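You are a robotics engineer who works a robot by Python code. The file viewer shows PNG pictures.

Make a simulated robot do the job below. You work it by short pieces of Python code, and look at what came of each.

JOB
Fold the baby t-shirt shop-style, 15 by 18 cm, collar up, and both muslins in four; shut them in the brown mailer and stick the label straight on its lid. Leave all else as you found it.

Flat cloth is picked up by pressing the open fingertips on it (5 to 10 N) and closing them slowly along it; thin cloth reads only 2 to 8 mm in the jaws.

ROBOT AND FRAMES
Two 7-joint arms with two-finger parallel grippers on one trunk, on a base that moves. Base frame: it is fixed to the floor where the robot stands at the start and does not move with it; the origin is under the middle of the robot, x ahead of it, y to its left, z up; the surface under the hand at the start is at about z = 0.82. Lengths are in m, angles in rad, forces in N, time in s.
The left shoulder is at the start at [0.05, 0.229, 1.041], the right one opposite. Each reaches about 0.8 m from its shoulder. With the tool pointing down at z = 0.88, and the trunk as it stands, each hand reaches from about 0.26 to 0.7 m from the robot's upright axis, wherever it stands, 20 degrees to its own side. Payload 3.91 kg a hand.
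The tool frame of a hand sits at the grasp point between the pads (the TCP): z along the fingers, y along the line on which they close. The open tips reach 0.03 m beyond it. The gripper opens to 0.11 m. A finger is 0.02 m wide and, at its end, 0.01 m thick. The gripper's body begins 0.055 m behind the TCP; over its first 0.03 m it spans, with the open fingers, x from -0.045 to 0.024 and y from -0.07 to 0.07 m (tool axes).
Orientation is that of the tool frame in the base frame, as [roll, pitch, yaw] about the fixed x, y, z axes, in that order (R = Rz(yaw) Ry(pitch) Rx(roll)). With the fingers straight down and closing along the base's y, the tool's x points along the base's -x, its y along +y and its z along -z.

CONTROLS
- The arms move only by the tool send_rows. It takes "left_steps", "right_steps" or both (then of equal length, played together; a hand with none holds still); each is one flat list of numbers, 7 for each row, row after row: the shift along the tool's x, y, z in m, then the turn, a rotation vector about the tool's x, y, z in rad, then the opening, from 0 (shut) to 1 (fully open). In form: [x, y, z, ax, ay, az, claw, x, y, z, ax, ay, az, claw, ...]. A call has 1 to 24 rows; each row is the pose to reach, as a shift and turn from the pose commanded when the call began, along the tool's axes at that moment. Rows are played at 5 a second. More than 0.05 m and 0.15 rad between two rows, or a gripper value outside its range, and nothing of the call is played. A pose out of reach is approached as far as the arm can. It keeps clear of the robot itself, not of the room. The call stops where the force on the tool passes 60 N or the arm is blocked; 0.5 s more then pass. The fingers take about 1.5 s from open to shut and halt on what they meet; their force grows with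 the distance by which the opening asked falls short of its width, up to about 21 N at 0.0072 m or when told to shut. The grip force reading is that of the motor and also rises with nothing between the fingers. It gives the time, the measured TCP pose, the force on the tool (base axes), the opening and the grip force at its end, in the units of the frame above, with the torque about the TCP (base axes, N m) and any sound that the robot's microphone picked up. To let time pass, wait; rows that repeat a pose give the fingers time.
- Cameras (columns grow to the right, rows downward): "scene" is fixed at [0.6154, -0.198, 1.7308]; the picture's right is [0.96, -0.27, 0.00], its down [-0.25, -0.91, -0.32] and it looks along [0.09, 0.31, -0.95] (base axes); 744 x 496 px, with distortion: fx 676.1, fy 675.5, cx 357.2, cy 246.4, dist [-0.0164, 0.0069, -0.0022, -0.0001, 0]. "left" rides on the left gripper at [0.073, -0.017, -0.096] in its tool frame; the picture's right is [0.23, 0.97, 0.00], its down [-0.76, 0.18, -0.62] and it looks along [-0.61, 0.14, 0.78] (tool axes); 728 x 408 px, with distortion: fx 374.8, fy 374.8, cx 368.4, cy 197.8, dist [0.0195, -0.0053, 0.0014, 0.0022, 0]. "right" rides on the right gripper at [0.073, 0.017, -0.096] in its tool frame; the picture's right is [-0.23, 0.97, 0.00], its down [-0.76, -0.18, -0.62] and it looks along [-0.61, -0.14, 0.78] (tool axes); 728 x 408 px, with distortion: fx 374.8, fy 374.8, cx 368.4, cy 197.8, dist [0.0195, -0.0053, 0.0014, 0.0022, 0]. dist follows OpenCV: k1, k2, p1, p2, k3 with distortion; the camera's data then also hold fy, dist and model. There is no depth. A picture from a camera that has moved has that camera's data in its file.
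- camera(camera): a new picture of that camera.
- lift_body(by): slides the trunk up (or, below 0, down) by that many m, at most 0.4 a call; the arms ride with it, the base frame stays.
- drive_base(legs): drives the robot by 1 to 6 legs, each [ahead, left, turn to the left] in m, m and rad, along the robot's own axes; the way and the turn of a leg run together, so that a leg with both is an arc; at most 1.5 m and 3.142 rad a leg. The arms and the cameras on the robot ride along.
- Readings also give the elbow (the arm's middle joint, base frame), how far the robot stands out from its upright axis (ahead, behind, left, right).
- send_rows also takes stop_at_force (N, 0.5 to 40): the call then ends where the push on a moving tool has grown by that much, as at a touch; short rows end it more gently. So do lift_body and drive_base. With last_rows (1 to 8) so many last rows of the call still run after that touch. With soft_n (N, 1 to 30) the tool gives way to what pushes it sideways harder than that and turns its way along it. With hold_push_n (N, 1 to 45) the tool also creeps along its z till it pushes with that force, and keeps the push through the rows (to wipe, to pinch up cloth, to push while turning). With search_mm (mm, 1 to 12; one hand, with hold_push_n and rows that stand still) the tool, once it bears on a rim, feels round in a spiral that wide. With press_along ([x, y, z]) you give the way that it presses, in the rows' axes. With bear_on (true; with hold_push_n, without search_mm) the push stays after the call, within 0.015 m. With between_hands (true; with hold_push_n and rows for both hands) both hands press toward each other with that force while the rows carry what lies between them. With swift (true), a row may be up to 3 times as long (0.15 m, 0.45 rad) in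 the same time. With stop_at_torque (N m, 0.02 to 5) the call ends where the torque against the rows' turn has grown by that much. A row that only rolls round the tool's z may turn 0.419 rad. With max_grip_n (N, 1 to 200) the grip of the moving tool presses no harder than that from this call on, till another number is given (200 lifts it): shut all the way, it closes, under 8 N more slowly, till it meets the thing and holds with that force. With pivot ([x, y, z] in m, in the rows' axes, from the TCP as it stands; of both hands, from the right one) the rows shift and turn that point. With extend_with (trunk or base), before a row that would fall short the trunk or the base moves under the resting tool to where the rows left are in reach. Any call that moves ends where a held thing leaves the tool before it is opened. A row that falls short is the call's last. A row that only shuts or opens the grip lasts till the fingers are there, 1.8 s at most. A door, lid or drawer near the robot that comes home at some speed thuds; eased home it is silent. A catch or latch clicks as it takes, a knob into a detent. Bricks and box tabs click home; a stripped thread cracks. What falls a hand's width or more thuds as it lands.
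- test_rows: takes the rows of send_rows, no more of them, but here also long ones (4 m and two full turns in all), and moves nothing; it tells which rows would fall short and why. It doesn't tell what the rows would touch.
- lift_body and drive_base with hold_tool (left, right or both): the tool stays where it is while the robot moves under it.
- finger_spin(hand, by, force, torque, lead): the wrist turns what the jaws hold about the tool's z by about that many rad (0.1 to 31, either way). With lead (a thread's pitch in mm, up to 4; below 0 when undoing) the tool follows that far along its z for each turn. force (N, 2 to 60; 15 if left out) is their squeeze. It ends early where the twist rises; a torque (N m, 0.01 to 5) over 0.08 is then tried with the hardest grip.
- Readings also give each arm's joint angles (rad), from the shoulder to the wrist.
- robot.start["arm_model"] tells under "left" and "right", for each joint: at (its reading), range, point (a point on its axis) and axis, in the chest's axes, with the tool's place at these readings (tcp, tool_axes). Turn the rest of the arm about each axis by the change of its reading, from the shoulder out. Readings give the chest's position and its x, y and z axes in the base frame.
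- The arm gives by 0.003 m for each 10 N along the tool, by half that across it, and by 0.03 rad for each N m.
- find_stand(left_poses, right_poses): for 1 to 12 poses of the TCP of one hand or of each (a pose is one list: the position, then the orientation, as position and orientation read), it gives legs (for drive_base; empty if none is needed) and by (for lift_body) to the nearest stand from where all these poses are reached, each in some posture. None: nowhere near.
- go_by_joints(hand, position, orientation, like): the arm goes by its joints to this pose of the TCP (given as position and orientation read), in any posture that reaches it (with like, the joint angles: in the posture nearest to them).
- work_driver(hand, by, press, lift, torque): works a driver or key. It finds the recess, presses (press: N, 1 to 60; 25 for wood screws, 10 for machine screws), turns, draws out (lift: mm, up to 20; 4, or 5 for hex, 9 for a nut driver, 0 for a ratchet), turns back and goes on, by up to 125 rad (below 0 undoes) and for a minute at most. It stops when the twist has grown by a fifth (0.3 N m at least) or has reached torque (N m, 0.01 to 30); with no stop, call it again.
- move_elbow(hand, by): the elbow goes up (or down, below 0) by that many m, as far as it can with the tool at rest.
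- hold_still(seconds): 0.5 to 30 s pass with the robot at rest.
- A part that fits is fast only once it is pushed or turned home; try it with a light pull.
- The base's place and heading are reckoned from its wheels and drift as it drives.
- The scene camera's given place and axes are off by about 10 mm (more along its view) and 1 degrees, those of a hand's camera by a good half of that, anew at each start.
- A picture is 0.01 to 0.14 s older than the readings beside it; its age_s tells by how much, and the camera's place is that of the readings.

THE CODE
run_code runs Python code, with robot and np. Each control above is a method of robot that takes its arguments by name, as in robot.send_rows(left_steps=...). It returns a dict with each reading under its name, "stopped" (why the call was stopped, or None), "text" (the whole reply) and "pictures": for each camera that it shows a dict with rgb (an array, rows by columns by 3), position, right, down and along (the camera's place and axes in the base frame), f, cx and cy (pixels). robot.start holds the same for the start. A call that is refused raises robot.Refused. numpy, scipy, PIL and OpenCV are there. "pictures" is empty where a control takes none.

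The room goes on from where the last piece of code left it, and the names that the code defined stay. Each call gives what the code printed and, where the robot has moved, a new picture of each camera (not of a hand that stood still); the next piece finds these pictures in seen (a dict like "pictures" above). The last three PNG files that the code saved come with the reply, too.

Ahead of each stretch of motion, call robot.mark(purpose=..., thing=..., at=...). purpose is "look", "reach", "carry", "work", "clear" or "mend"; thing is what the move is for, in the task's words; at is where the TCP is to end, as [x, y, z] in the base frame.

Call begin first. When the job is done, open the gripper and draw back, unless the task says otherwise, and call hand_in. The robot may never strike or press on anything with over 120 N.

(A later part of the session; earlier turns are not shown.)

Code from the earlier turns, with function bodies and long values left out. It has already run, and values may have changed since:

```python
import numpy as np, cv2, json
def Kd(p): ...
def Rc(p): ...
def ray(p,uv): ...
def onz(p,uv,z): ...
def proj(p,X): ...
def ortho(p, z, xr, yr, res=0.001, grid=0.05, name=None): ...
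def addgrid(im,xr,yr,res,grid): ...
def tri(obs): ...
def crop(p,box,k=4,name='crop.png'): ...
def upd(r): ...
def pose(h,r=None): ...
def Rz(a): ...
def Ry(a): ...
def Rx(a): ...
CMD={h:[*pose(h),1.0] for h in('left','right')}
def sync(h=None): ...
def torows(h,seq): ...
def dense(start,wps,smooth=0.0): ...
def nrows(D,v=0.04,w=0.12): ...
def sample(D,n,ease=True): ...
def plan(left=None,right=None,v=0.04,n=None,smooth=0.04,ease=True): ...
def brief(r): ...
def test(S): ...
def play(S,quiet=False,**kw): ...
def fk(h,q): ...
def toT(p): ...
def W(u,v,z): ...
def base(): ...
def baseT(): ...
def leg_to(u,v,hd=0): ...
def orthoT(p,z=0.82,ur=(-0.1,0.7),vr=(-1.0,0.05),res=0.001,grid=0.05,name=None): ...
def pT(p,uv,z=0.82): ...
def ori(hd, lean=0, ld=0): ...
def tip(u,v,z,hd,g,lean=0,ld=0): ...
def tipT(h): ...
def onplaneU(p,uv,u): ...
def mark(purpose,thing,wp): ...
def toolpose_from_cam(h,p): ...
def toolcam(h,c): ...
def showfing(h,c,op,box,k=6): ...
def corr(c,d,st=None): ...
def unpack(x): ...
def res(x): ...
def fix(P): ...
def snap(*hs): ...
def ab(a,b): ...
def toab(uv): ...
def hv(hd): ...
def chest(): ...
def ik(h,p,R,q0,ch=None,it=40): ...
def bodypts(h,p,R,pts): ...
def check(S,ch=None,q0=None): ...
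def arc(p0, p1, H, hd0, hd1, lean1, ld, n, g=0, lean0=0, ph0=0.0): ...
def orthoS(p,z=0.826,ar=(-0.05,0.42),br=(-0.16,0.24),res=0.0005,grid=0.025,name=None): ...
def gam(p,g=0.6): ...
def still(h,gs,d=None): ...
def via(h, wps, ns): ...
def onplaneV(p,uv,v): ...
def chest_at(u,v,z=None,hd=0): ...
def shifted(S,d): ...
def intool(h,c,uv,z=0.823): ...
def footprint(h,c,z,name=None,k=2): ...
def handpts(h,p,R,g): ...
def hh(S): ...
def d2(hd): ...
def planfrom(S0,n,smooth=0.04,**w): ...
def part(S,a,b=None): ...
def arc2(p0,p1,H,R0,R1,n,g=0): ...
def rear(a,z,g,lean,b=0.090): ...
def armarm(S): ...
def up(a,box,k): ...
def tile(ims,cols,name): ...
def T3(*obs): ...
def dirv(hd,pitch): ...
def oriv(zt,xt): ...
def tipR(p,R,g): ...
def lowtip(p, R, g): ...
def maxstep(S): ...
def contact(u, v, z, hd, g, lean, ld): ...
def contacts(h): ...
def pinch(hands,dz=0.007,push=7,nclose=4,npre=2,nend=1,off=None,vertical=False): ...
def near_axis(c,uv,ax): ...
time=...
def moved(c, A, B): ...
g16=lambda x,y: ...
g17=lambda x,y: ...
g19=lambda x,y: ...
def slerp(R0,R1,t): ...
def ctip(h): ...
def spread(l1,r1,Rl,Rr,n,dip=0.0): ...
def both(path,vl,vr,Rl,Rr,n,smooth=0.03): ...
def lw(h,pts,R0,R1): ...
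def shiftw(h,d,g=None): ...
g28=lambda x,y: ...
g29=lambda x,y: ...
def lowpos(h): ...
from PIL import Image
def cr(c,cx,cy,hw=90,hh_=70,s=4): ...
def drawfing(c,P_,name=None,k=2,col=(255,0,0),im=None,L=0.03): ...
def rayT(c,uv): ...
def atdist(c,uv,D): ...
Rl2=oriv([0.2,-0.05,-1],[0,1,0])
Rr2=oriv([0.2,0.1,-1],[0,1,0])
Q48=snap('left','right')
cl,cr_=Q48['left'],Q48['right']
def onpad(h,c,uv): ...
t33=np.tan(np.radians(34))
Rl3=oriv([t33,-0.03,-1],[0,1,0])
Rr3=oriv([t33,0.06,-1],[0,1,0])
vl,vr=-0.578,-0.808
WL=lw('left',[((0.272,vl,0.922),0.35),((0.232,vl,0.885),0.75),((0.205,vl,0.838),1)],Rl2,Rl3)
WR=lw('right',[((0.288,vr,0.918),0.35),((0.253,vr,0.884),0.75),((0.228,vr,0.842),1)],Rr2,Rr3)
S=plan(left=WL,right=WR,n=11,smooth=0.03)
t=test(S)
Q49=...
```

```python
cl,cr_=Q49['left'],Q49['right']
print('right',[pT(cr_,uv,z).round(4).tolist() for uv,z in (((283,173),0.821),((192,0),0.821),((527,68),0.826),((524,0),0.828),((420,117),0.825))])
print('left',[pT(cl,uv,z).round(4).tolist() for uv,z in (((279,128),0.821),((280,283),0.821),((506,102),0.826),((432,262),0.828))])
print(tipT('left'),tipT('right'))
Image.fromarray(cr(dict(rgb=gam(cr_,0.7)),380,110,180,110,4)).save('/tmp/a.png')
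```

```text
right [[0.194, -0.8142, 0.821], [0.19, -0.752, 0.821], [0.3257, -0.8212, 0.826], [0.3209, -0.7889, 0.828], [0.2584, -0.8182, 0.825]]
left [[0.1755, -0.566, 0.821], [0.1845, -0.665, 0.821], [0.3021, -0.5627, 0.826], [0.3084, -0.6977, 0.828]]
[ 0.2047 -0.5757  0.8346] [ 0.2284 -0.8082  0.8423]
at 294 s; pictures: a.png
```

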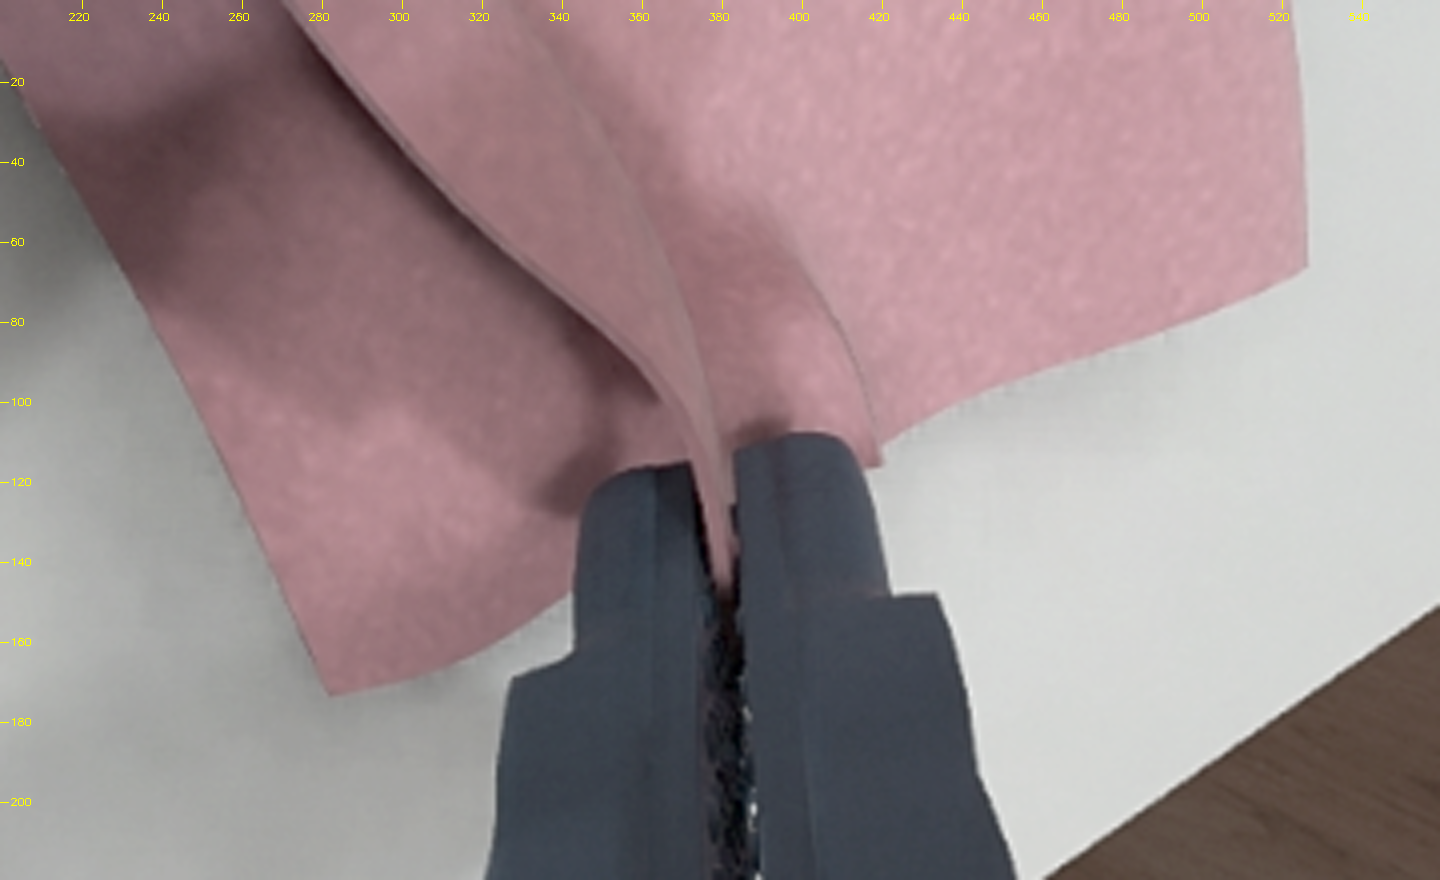

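```python
S=plan(left=[tipR((0.199,-0.577,0.837),Rl3,0)],right=[tipR((0.211,-0.808,0.840),Rr3,0)],n=3)
mark('work','pink muslin',S['left'][-1])
r=play(S); time.sleep(0.3)
Q50=snap('left','right')
```

```text
t=294.7 stop=None
 left: T=[ 0.1828 -0.5744  0.8587] F=[0.1, 0.0, -0.5] open=0.0019 gf=20.9 q=[1.171, 0.621, -1.883, 2.183, 0.38, -1.431, 0.225]
 right: T=[ 0.1946 -0.8104  0.8653] F=[-1.0, -0.8, -0.2] open=0.0019 gf=12.1 q=[1.255, 0.754, -1.934, 2.208, -2.744, 1.276, 0.178]
 left joints allow a turn about the tool's z of: [3.84, -4.014]
 right joints allow a turn about the tool's z of: [3.316, -3.665]
 stops so far: 1
at 295 s; pictures: scene, right, left
```

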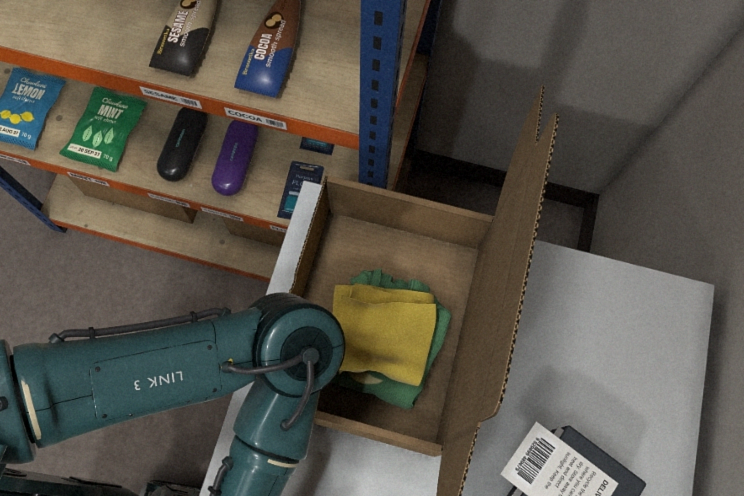

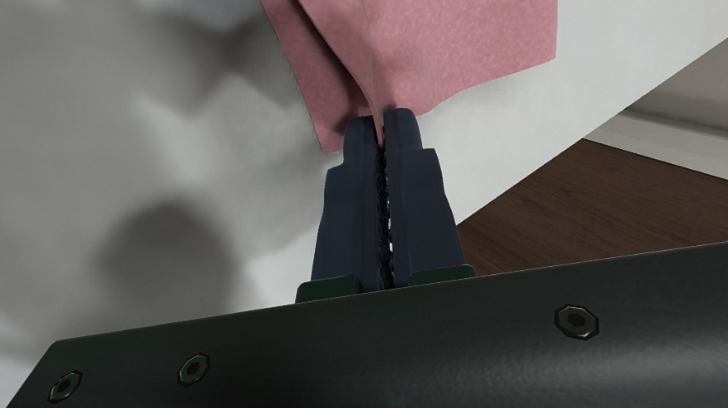

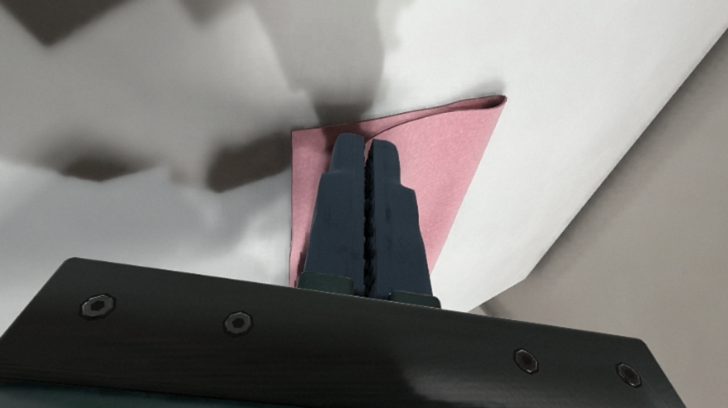

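```python
cl,cr_=Q50['left'],Q50['right']
print('right',[pT(cr_,uv,z).round(4).tolist() for uv,z in (((323,152),0.821),((260,0),0.821),((556,58),0.826),((557,0),0.828),((296,0),0.828))])
print('left',[pT(cl,uv,z).round(4).tolist() for uv,z in (((291,130),0.821),((289,285),0.821),((507,99),0.826),((432,268),0.828))])
print(tipT('left'),tipT('right'), lowpos('left'), lowpos('right'))
```

```text
right [[0.1944, -0.8136, 0.821], [0.1915, -0.7578, 0.821], [0.3276, -0.8236, 0.826], [0.3234, -0.7952, 0.828], [0.2001, -0.7603, 0.828]]
left [[0.1748, -0.566, 0.821], [0.1845, -0.6674, 0.821], [0.2964, -0.5601, 0.826], [0.3071, -0.7058, 0.828]]
[ 0.1996 -0.5749  0.8338] [ 0.2113 -0.8089  0.8404] [ 0.1982 -0.577   0.8365] [ 0.2102 -0.808   0.8395]
at 295 s; pictures: none, as the robot has not moved
```

```python
lpL=lowpos('left')+np.array([-0.001,0,0]); lpR=lowpos('right')+np.array([-0.003,0,0])
S={'left':via('left',[lowtip(lpL,Rl3,0.02)],[3]),'right':via('right',[lowtip(lpR,Rr3,0.02)],[3])}
Rn=oriv([np.tan(np.radians(20)),0.05,-1],[-1,0,0]); Rf=oriv([0,0.05,-1],[1,0,0])
back=np.array([-0.03,0,0.035])
S=planfrom(S,4,left=[lowtip(lpL+back,Rl3,0.025)],right=[lowtip(lpR+back,Rr3,0.025)])
PL=tipR((0.205,-0.80,0.875),Rn,0.04); PR=tipR((0.315,-0.805,0.885),Rf,0.04)
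S2=planfrom(S,16,left=[tipR((0.16,-0.61,0.905),slerp(Rl3,Rn,0.35),0.03),tipR((0.175,-0.70,0.905),slerp(Rl3,Rn,0.8),0.04),PL],
   right=[tipR((0.23,-0.815,0.915),slerp(Rr3,Rf,0.4),0.03),tipR((0.31,-0.815,0.91),slerp(Rr3,Rf,0.85),0.04),PR])
maxstep(S2); t=test(S2); check(S2); hh(S2); armarm(S2)
```

```text
left maxstep 0.038 0.115
right maxstep 0.014 0.123
every row is in reach
left ikerr 0.0001 {'lid': (0.1, 14), 'wall': (0.072, 15), 'printer': (0.231, 18), 'shelf': (0.241, 4)} lowest body z 0.869 q [ 0.92 -0.17 -1.34  1.5   0.52 -1.82  1.41] elbow [ 0.0961 -0.5175  1.0226]
right ikerr 0.0001 {'lid': (0.316, 11), 'wall': (0.387, 1), 'printer': (0.352, 22), 'shelf': (0.735, 5)} lowest body z 0.871 q [ 1.26  0.52 -1.41  1.45 -1.81  1.5   0.91] elbow [ 0.1155 -1.0405  1.1195]
hand-hand min 0.054 at 22
arm-arm min 0.054 at 22
at 295 s; pictures: scene
```

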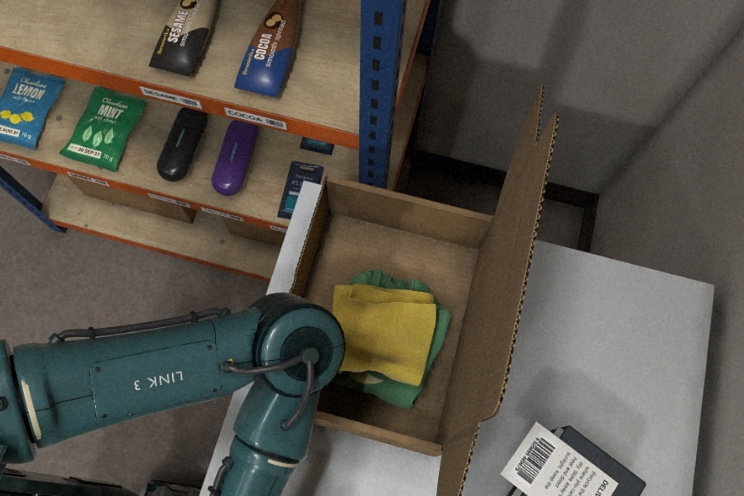

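```python
mark('clear','pink muslin',S2['left'][6])
r=play(part(S2,0,9))
Q51=snap('left','right')
```

```text
t=296.9 stop=None
 left: T=[ 0.1579 -0.5815  0.9061] F=[0.1, 0.0, -0.5] open=0.0251 gf=0.1 q=[1.19, 0.604, -1.782, 2.325, 0.489, -1.616, 0.33]
 right: T=[ 0.1798 -0.8105  0.9139] F=[-1.2, -0.6, -0.3] open=0.0257 gf=0.1 q=[1.33, 0.771, -1.854, 2.332, -2.58, 1.415, 0.253]
 left joints allow a turn about the tool's z of: [4.189, -3.84]
 right joints allow a turn about the tool's z of: [3.316, -3.84]
 stops so far: 1
at 297 s; pictures: scene, right, left
```

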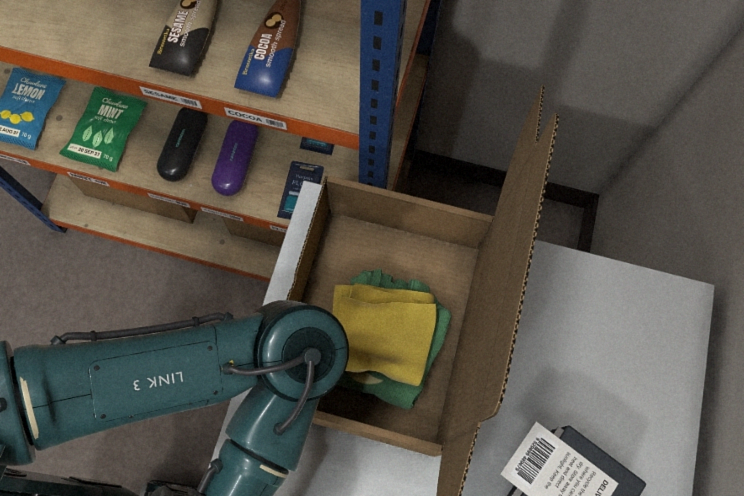

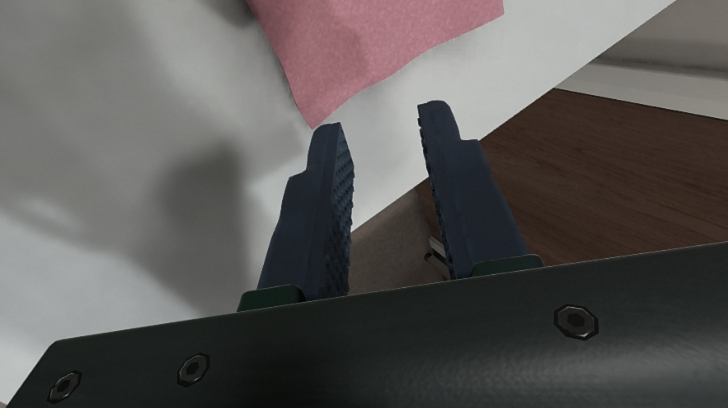

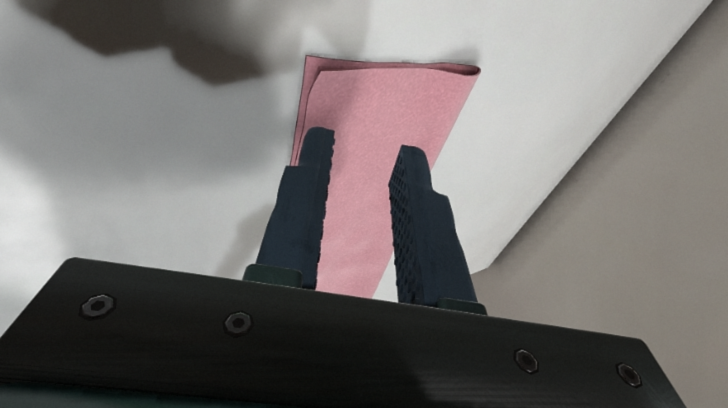

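```python
mark('reach','pink muslin',PL)
r=play(part(S2,9))
Q52=snap('left','right')
a=orthoT(Q52['left'],0.823,(0.12,0.40),(-0.9,-0.62),0.0004,0.02,'/tmp/o1.png')
a=orthoT(Q52['right'],0.823,(0.12,0.40),(-0.9,-0.62),0.0004,0.02,'/tmp/o2.png')
a=orthoT(Q51['left'],0.823,(0.12,0.40),(-0.80,-0.52),0.0004,0.02,'/tmp/o3.png')
```

```text
t=300.0 stop=None
 left: T=[ 0.1953 -0.8001  0.8975] F=[-0.2, 0.1, -0.3] open=0.0381 gf=0.0 q=[1.08, -0.143, -1.508, 1.485, 0.724, -1.716, 1.555]
 right: T=[ 0.3163 -0.807   0.9155] F=[-0.3, -0.3, 0.2] open=0.04 gf=0.0 q=[1.264, 0.513, -1.419, 1.442, -1.801, 1.497, 0.904]
 left joints allow a turn about the tool's z of: [4.887, -1.92]
 right joints allow a turn about the tool's z of: [2.094, -3.84]
 stops so far: 1
at 300 s; pictures: scene, right, left, o1.png, o2.png, o3.png
```

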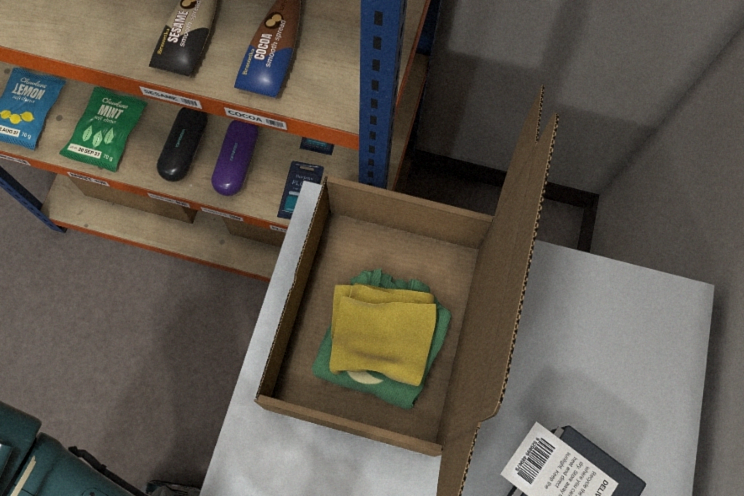

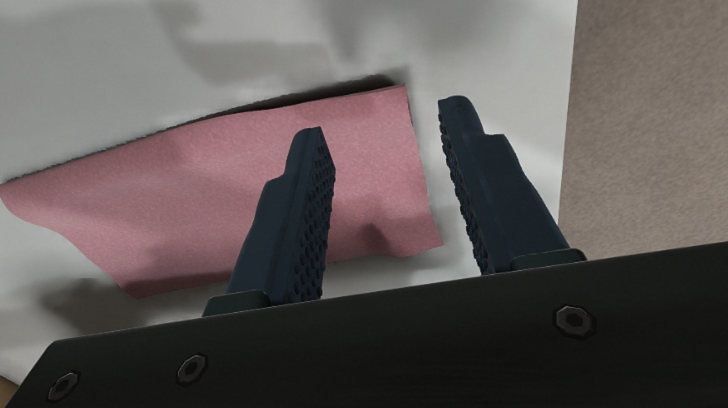

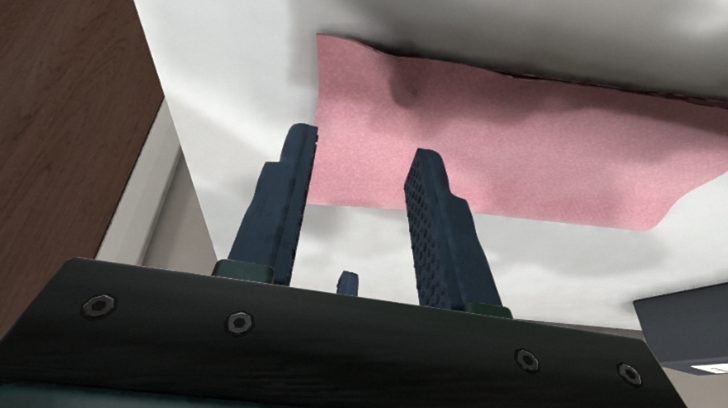

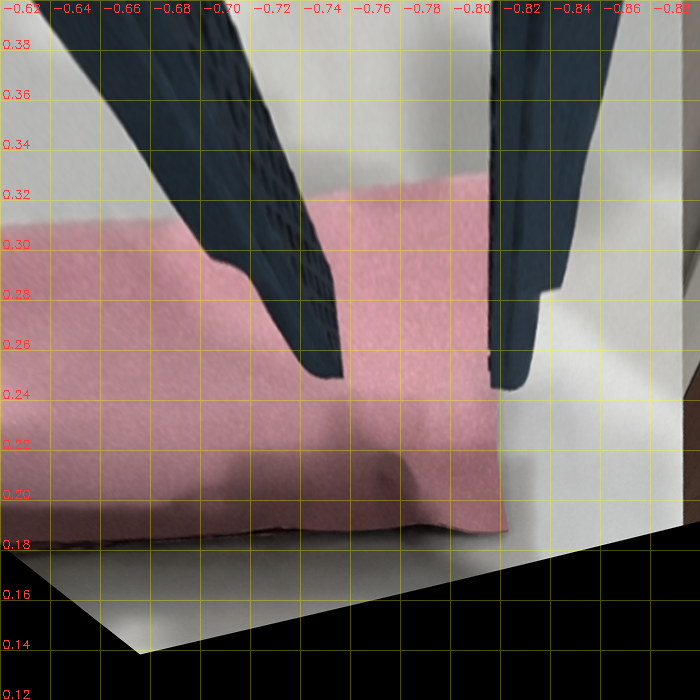

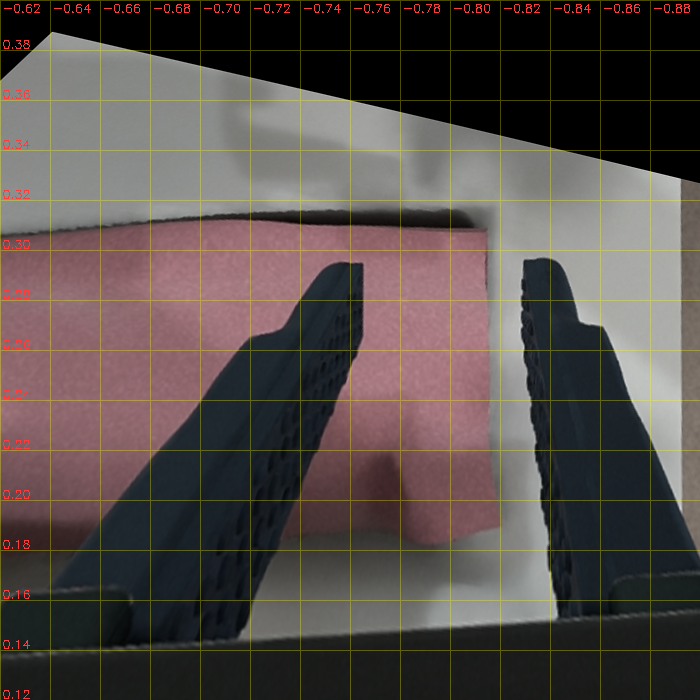

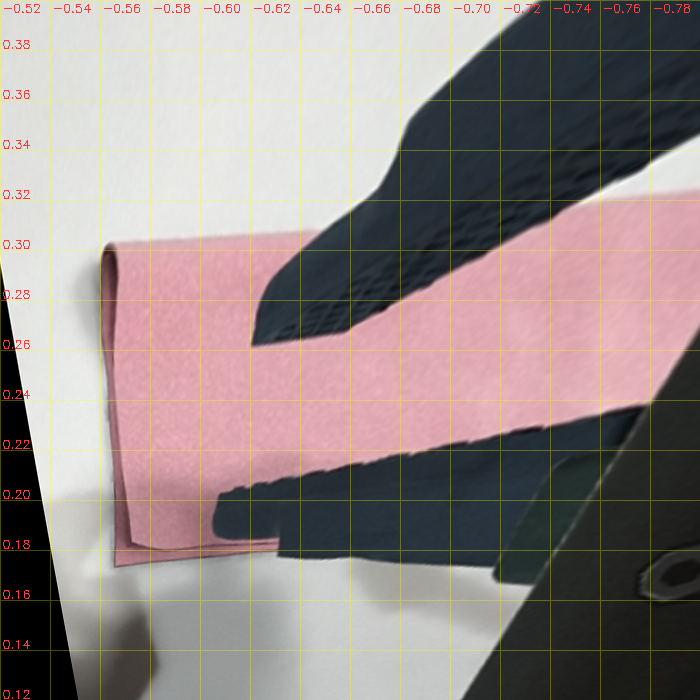

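```python
GL=tipR((0.210,-0.8045,0.834),Rn,0.04); GR=tipR((0.299,-0.8015,0.8335),Rf,0.04)
S=plan(left=[GL],right=[GR],n=4)
hh(S); t=test(S)
if 'every row' in t['text']:
    mark('reach','pink muslin',GL)
    r=play(S)
    Q53=snap('left','right')
    Image.fromarray(np.vstack([footprint('left',Q53['left'],0.821)[:600],footprint('right',Q53['right'],0.821)[:600]])).save('/tmp/a.png')
    print(tipT('left'),tipT('right'))
```

```text
hand-hand min 0.032 at 3
every row is in reach
!! off left [ 0.0023  0.0014 -0.0054]
t=301.2 stop=None
 left: T=[ 0.201  -0.8035  0.8568] F=[-0.1, 0.1, -0.2] open=0.0381 gf=0.1 q=[1.035, -0.155, -1.567, 1.388, 0.684, -1.613, 1.543]
 right: T=[ 0.2998 -0.8036  0.8635] F=[-0.4, -0.6, 0.1] open=0.04 gf=0.0 q=[1.175, 0.515, -1.461, 1.452, -1.871, 1.405, 0.927]
 left joints allow a turn about the tool's z of: [4.887, -1.92]
 right joints allow a turn about the tool's z of: [2.094, -3.84]
 stops so far: 1
[ 0.2113 -0.8017  0.8287] [ 0.2997 -0.8021  0.8335]
at 301 s; pictures: scene, right, left, a.png
```

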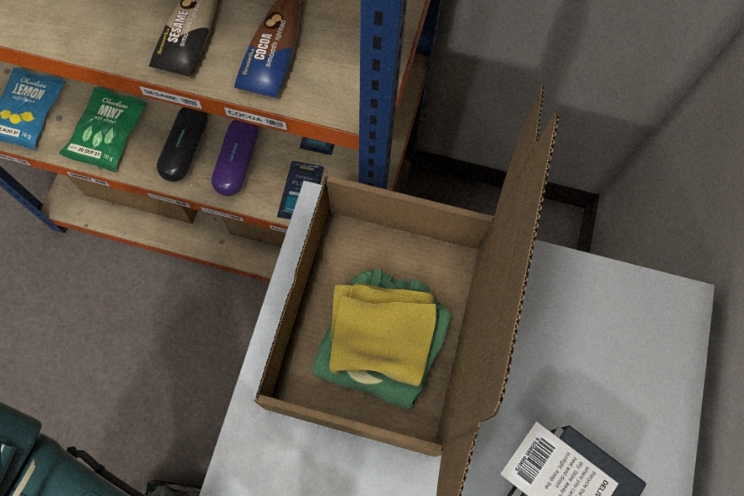

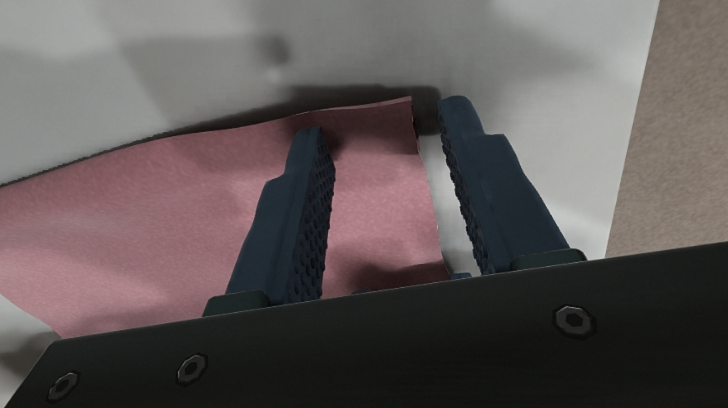

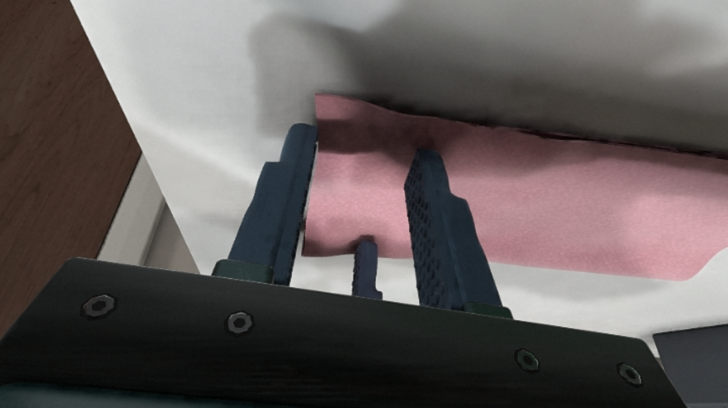

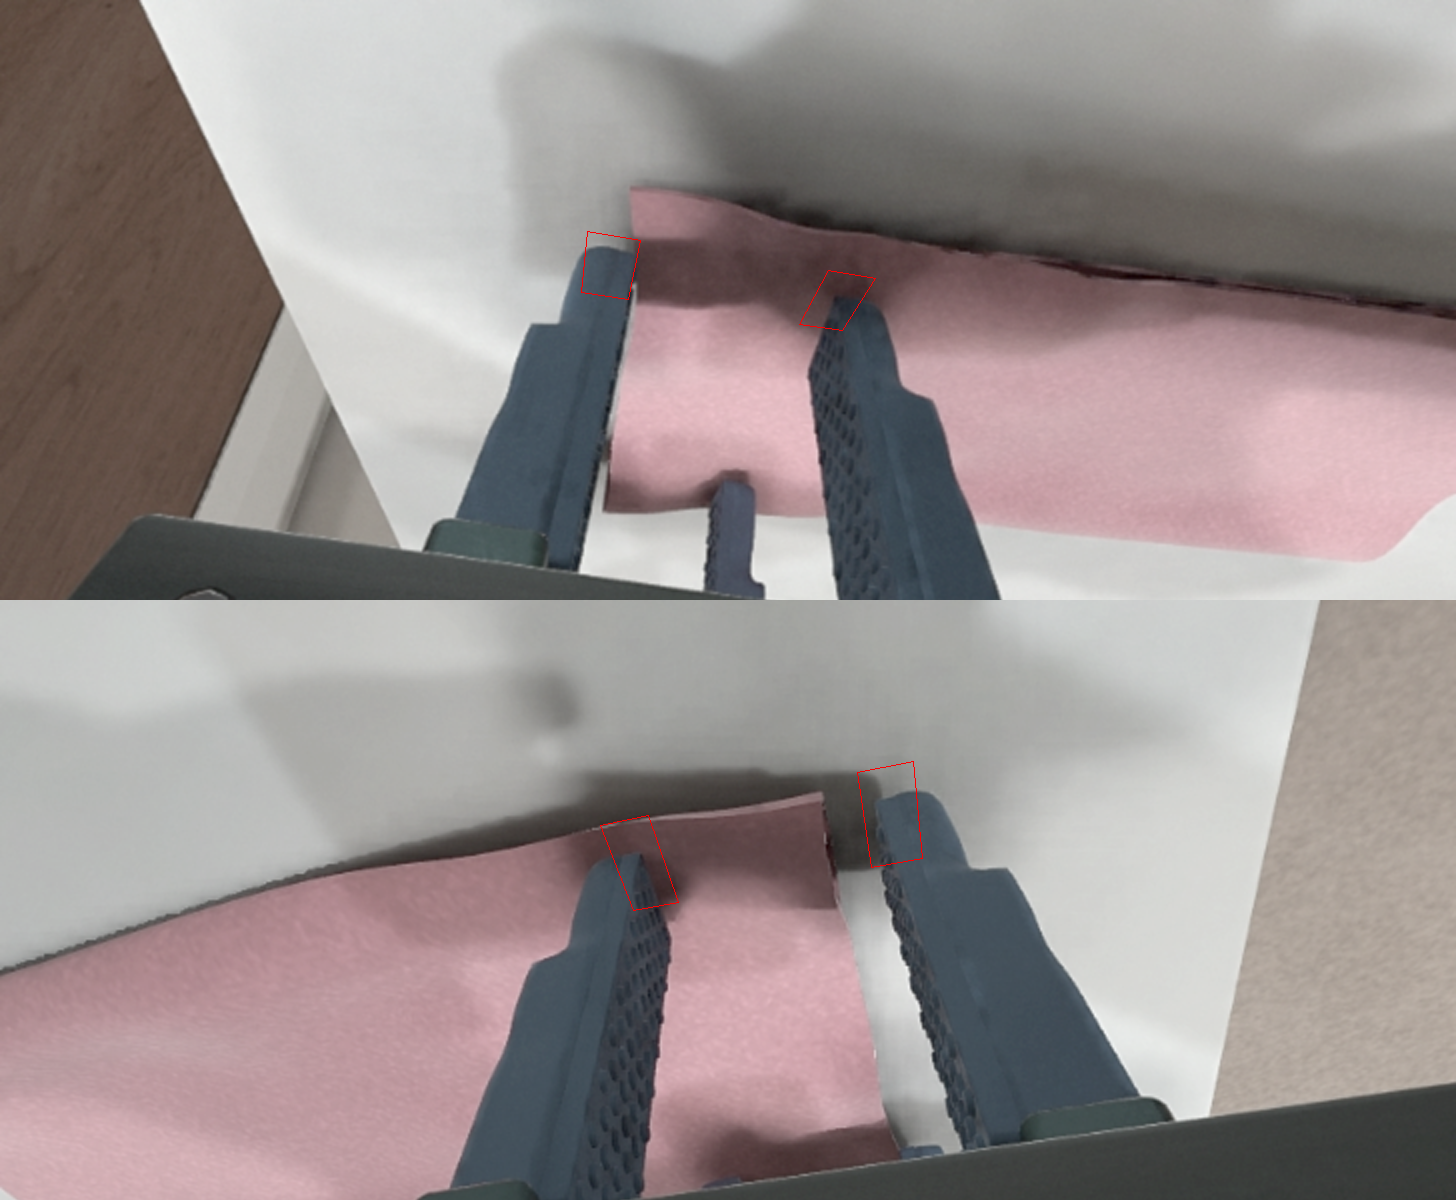

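```python
mark('work','pink muslin',GL)
r=pinch({'left':90,'right':90},dz={'left':0.004,'right':0.007},push=6,nclose=5,off={'left':hv(-90)*0.003})
Q54=snap('left','right')
```

```text
t=303.1 stop=None
 left: T=[ 0.2021 -0.7897  0.8518] F=[0.2, -1.9, 5.5] open=0.0028 gf=10.7 q=[1.023, -0.105, -1.571, 1.438, 0.667, -1.6, 1.543]
 right: T=[ 0.2993 -0.7863  0.8561] F=[-1.0, -1.3, 6.3] open=0.0037 gf=21.3 q=[1.166, 0.463, -1.47, 1.415, -1.887, 1.4, 0.946]
 left joints allow a turn about the tool's z of: [4.887, -1.92]
 right joints allow a turn about the tool's z of: [2.094, -3.84]
 stops so far: 1
left tip [ 0.2125 -0.7883  0.8237]
right tip [ 0.2992 -0.7849  0.8261]
at 303 s; pictures: scene, right, left
```

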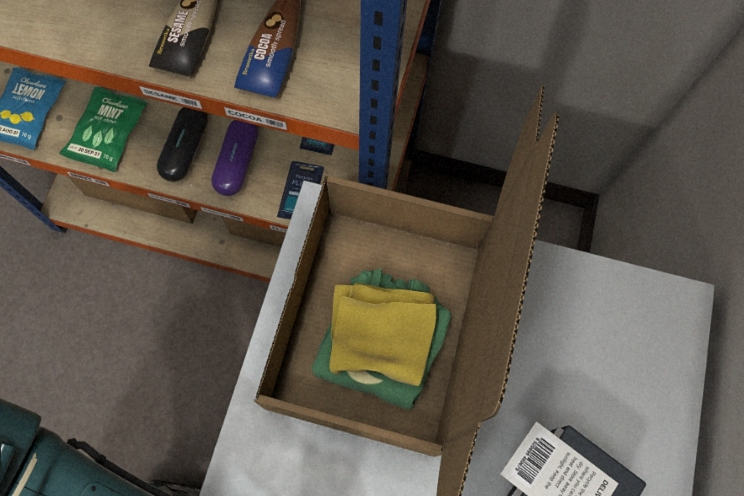

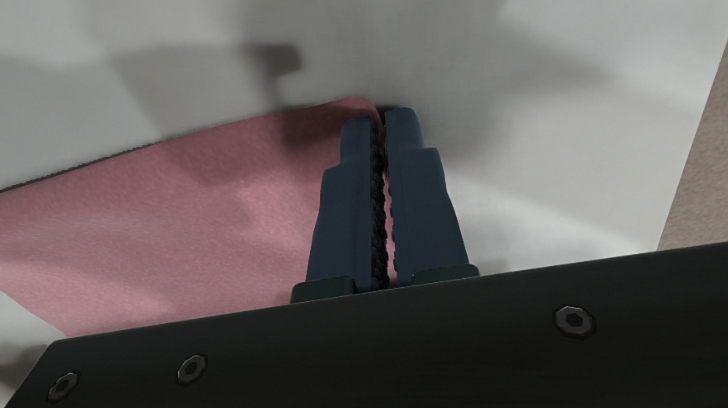

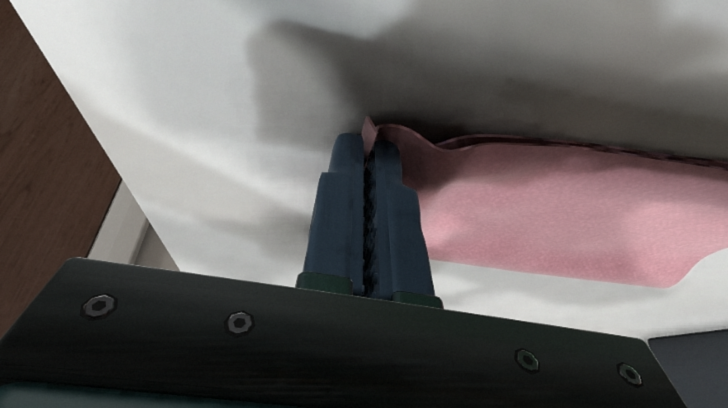

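```python
Rn2=oriv([np.tan(np.radians(20)),-0.5,-1],[-1,0,0]); Rf2=oriv([0,-0.5,-1],[1,0,0])
pl=tipT('left'); pr=tipT('right')
SF={'left':arc2(pl+[-0.001,-0.001,0.004],(0.200,-0.607,0.843),0.062,CMD['left'][1],Rn2,14),'right':arc2(pr+[0,0,0.001],(0.288,-0.603,0.842),0.062,CMD['right'][1],Rf2,14)}
maxstep(SF); t=test(SF); check(SF); hh(SF); armarm(SF)
if 'every row' in t['text']:
    mark('work','pink muslin',SF['left'][-1])
    r=play(part(SF,0,5))
    Q55=snap('left','right')
    Image.fromarray(np.hstack([cr(dict(rgb=gam(Q55['left'],0.6)),430,130,120,110,3),cr(dict(rgb=gam(Q55['right'],0.6)),320,130,120,110,3)])).save('/tmp/a.png')
```

```text
left maxstep 0.02 0.047
right maxstep 0.02 0.046
right hand would fall short: row 13, 14 (row 13: joint 2 at its end (1 is at the shoulder); short by 0.01 m and 0.017 rad; no clear posture reaches the last pose from here; it does with the base 0.071 m ahead and 0.071 to the left; it does with the tool turned by [0.07, -0.244, 0.087] rad about the base axes; with extend_with the robot looks for a place from which the rows are in reach)
left ikerr 0.0 {'lid': (0.092, 4), 'wall': (0.061, 10), 'printer': (0.204, 13), 'shelf': (0.197, 13)} lowest body z 0.881 q [ 0.8   0.81 -1.32  2.11  0.77 -1.02  1.38] elbow [ 0.0214 -0.2345  1.0485]
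right ikerr 0.1108 {'lid': (0.067, 11), 'wall': (0.163, 13), 'printer': (0.119, 13), 'shelf': (0.537, 11)} lowest body z 0.883 q [ 1.22 -0.4  -1.64  0.38 -2.06  1.71  0.95] elbow [ 0.1107 -0.7652  1.1077]
hand-hand min 0.028 at 13
arm-arm min 0.028 at 13
at 303 s; pictures: scene
```

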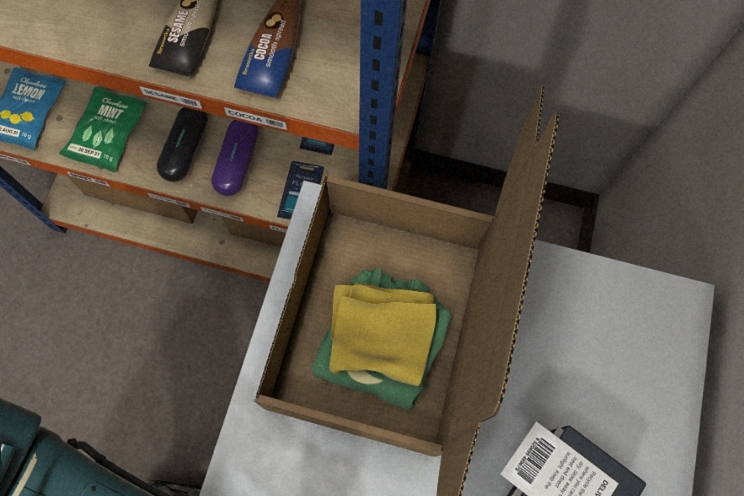

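```python
Rn2=oriv([0.45,-0.4,-1],[-1,0,0]); Rf2=oriv([0.12,-0.2,-1],[1,0,0])
SF={'left':arc2(pl+[-0.001,-0.001,0.004],(0.200,-0.607,0.843),0.062,CMD['left'][1],Rn2,14),'right':arc2(pr+[0,0,0.001],(0.288,-0.603,0.842),0.062,CMD['right'][1],Rf2,14)}
maxstep(SF); t=test(SF); check(SF); hh(SF); armarm(SF)
if 'every row' in t['text']:
    mark('work','pink muslin',SF['left'][-1])
    r=play(part(SF,0,5))
    Q55=snap('left','right')
    Image.fromarray(np.hstack([cr(dict(rgb=gam(Q55['left'],0.6)),430,130,120,110,3),cr(dict(rgb=gam(Q55['right'],0.6)),320,130,120,110,3)])).save('/tmp/a.png')
```

```text
left maxstep 0.02 0.039
right maxstep 0.02 0.025
every row is in reach
left ikerr 0.0 {'lid': (0.091, 4), 'wall': (0.062, 11), 'printer': (0.214, 13), 'shelf': (0.206, 13)} lowest body z 0.886 q [ 0.83  0.77 -1.4   2.15  0.61 -1.12  1.5 ] elbow [ 0.0317 -0.2433  1.0483]
right ikerr 0.0 {'lid': (0.096, 13), 'wall': (0.185, 13), 'printer': (0.145, 13), 'shelf': (0.555, 13)} lowest body z 0.902 q [ 1.25 -0.19 -1.61  0.99 -2.03  1.56  1.2 ] elbow [ 0.1351 -0.8276  1.1083]
hand-hand min 0.026 at 13
arm-arm min 0.026 at 13
t=304.5 stop=None
 left: T=[ 0.1977 -0.7272  0.9107] F=[0.8, -0.8, -0.6] open=0.0025 gf=10.8 q=[1.047, 0.166, -1.445, 1.833, 0.714, -1.653, 1.578]
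 right: T=[ 0.295  -0.7248  0.9115] F=[-1.8, 0.1, 0.1] open=0.0037 gf=20.8 q=[1.272, 0.304, -1.473, 1.431, -1.897, 1.553, 1.112]
 left joints allow a turn about the tool's z of: [5.061, -2.094]
 right joints allow a turn about the tool's z of: [2.269, -4.014]
 stops so far: 1
at 305 s; pictures: scene, right, left, a.png
```

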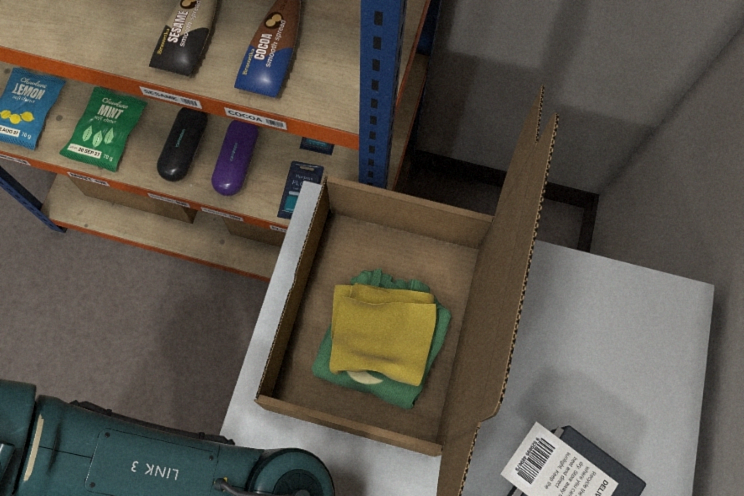

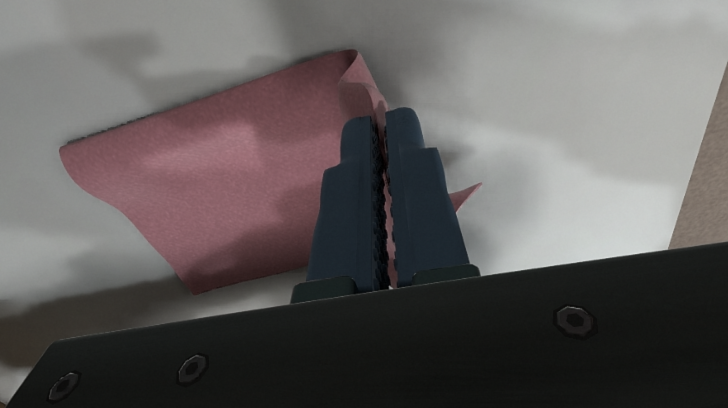

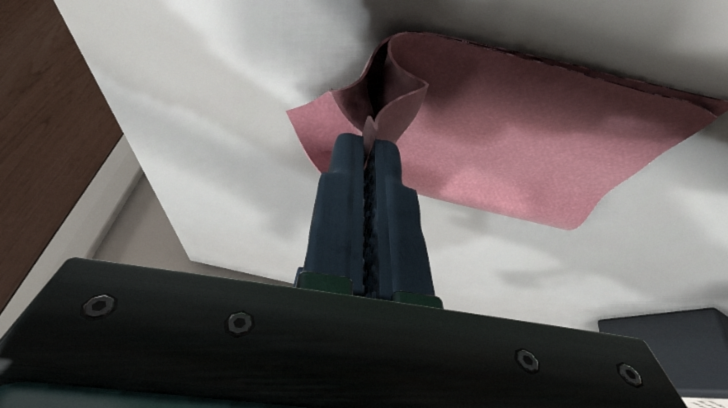

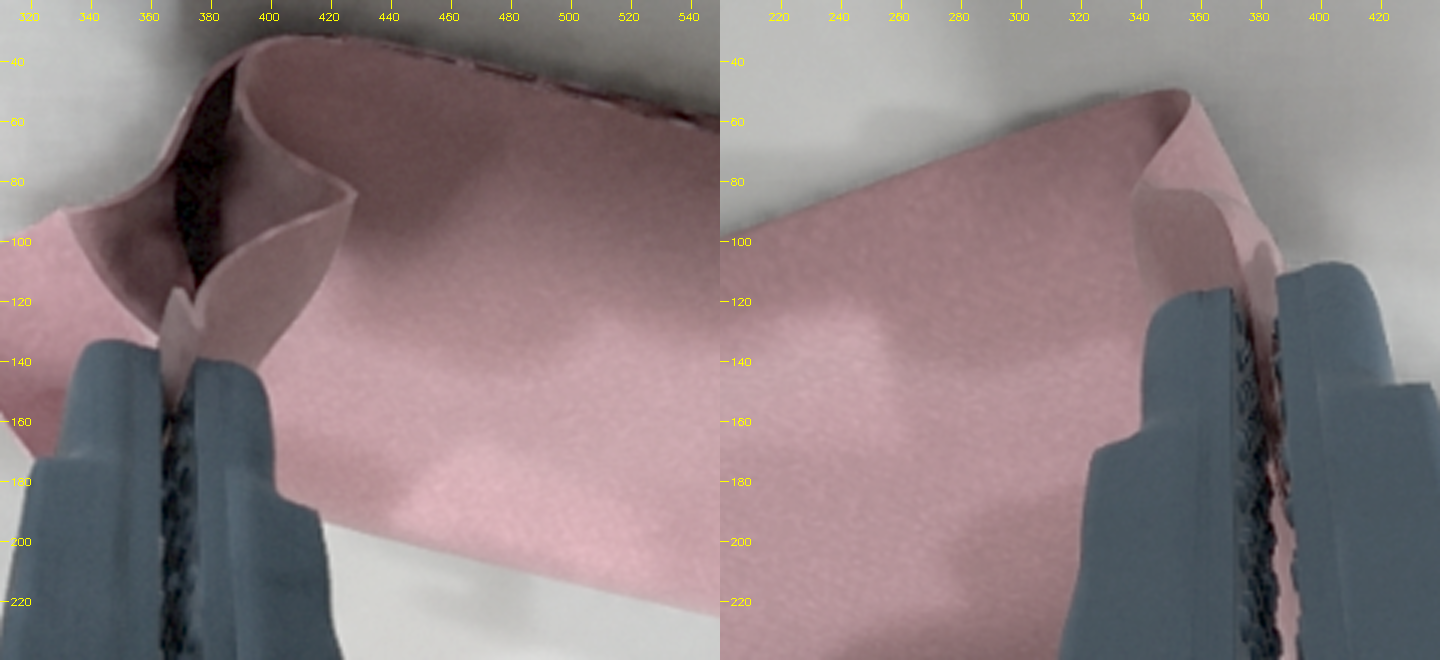

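```python
T3((Q55['left'],(287,111)),(Q55['right'],(482,183)))
r=play(part(SF,5,11))
Q56=snap('left','right')
```

```text
[ 0.2372 -0.7694  0.8436] [[0.8, 0.1], [0.9, -0.1]]
t=306.7 stop=None
 left: T=[ 0.1908 -0.6268  0.8953] F=[0.3, -0.3, -0.6] open=0.0025 gf=10.6 q=[0.909, 0.63, -1.374, 2.145, 0.665, -1.339, 1.529]
 right: T=[ 0.2871 -0.6271  0.897 ] F=[-0.8, -0.4, 0.4] open=0.0037 gf=21.0 q=[1.288, -0.045, -1.562, 1.171, -1.986, 1.59, 1.215]
 left joints allow a turn about the tool's z of: [3.316, -2.269]
 right joints allow a turn about the tool's z of: [2.094, -4.189]
 stops so far: 1
at 307 s; pictures: scene, right, left
```

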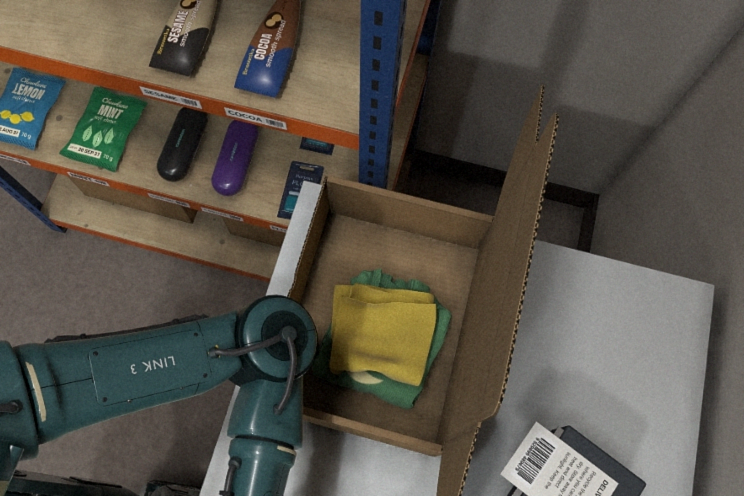

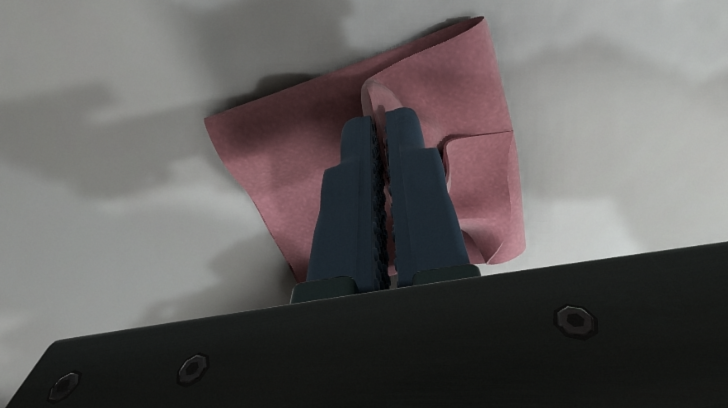

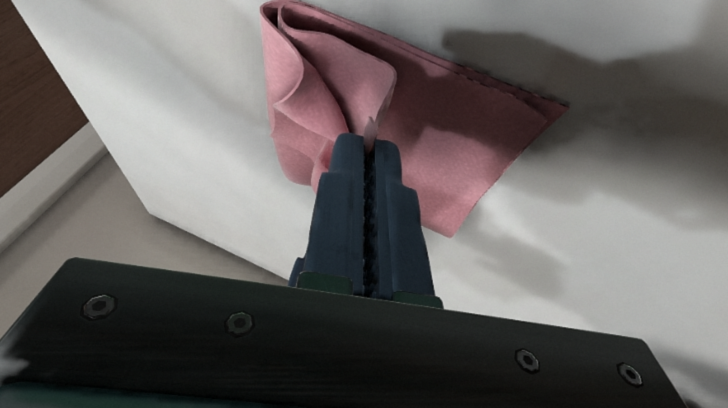

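```python
cl,cr_=Q56['left'],Q56['right']
print([pT(cl,uv,0.822).round(3).tolist() for uv in ((570,104),(452,237))],[pT(cr_,uv,0.825).round(3).tolist() for uv in ((204,118),(485,17),(525,250))])
r=play(part(SF,11)); time.sleep(0.5)
Q57=snap('left','right')
```

```text
[[0.173, -0.57, 0.822], [0.304, -0.561, 0.822]] [[0.303, -0.559, 0.825], [0.312, -0.689, 0.825], [0.174, -0.704, 0.825]]
t=307.9 stop=None
 left: T=[ 0.188  -0.596   0.8667] F=[0.6, -0.5, -0.5] open=0.0025 gf=10.5 q=[0.833, 0.77, -1.393, 2.15, 0.613, -1.14, 1.497]
 right: T=[ 0.2845 -0.5968  0.8689] F=[-0.9, -0.2, 0.5] open=0.0037 gf=21.3 q=[1.25, -0.187, -1.616, 0.988, -2.03, 1.553, 1.201]
 left joints allow a turn about the tool's z of: [3.316, -2.443]
 right joints allow a turn about the tool's z of: [1.92, -4.189]
 stops so far: 1
at 308 s; pictures: scene, right, left
```

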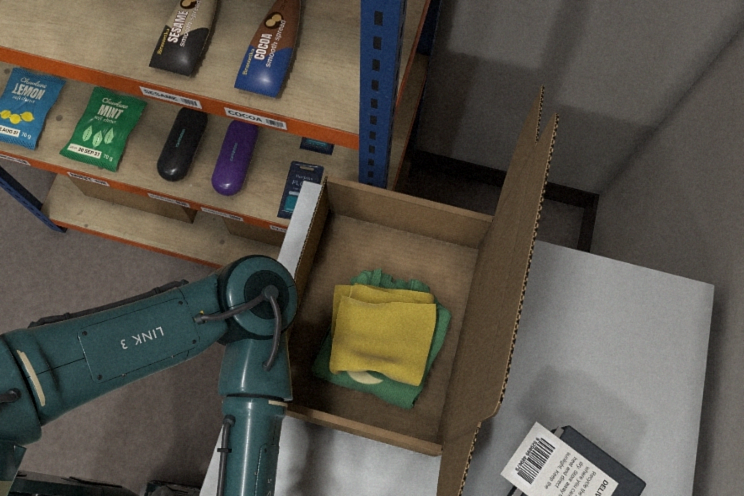

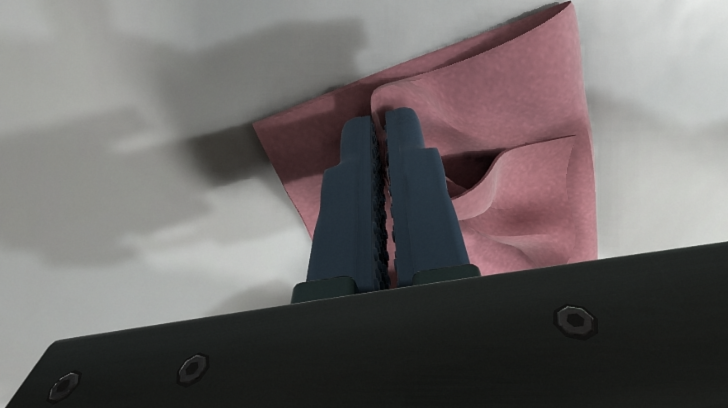

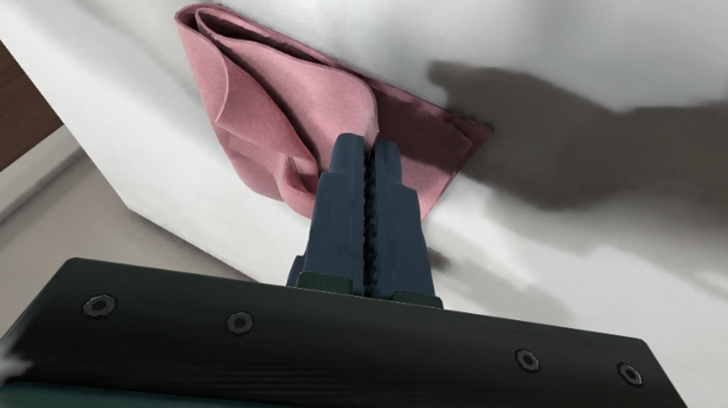

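```python
cl,cr_=Q57['left'],Q57['right']
Image.fromarray(np.hstack([cr(dict(rgb=gam(cl,0.7)),280,115,110,115,4),cr(dict(rgb=gam(cr_,0.7)),510,150,100,115,4)])).save('/tmp/a.png')
T3((cl,(215,122)),(cr_,(577,135)))
T3((cl,(289,158)),(cr_,(503,151)))
a=orthoT(cr_,0.838,(0.15,0.33),(-0.73,-0.53),0.0003,0.02,'/tmp/o1.png')
a=orthoT(cl,0.838,(0.15,0.33),(-0.73,-0.53),0.0003,0.02,'/tmp/o2.png')
print(tipT('left'),tipT('right'))
```

```text
[ 0.2563 -0.691   0.8256] [[4.4, 0.2], [5.9, 0.4]]
[ 0.26   -0.6514  0.8236] [[-6.6, -1.0], [-9.0, 0.5]]
[ 0.1994 -0.606   0.8408] [ 0.2881 -0.6026  0.8397]
at 308 s; pictures: a.png, o1.png, o2.png
```

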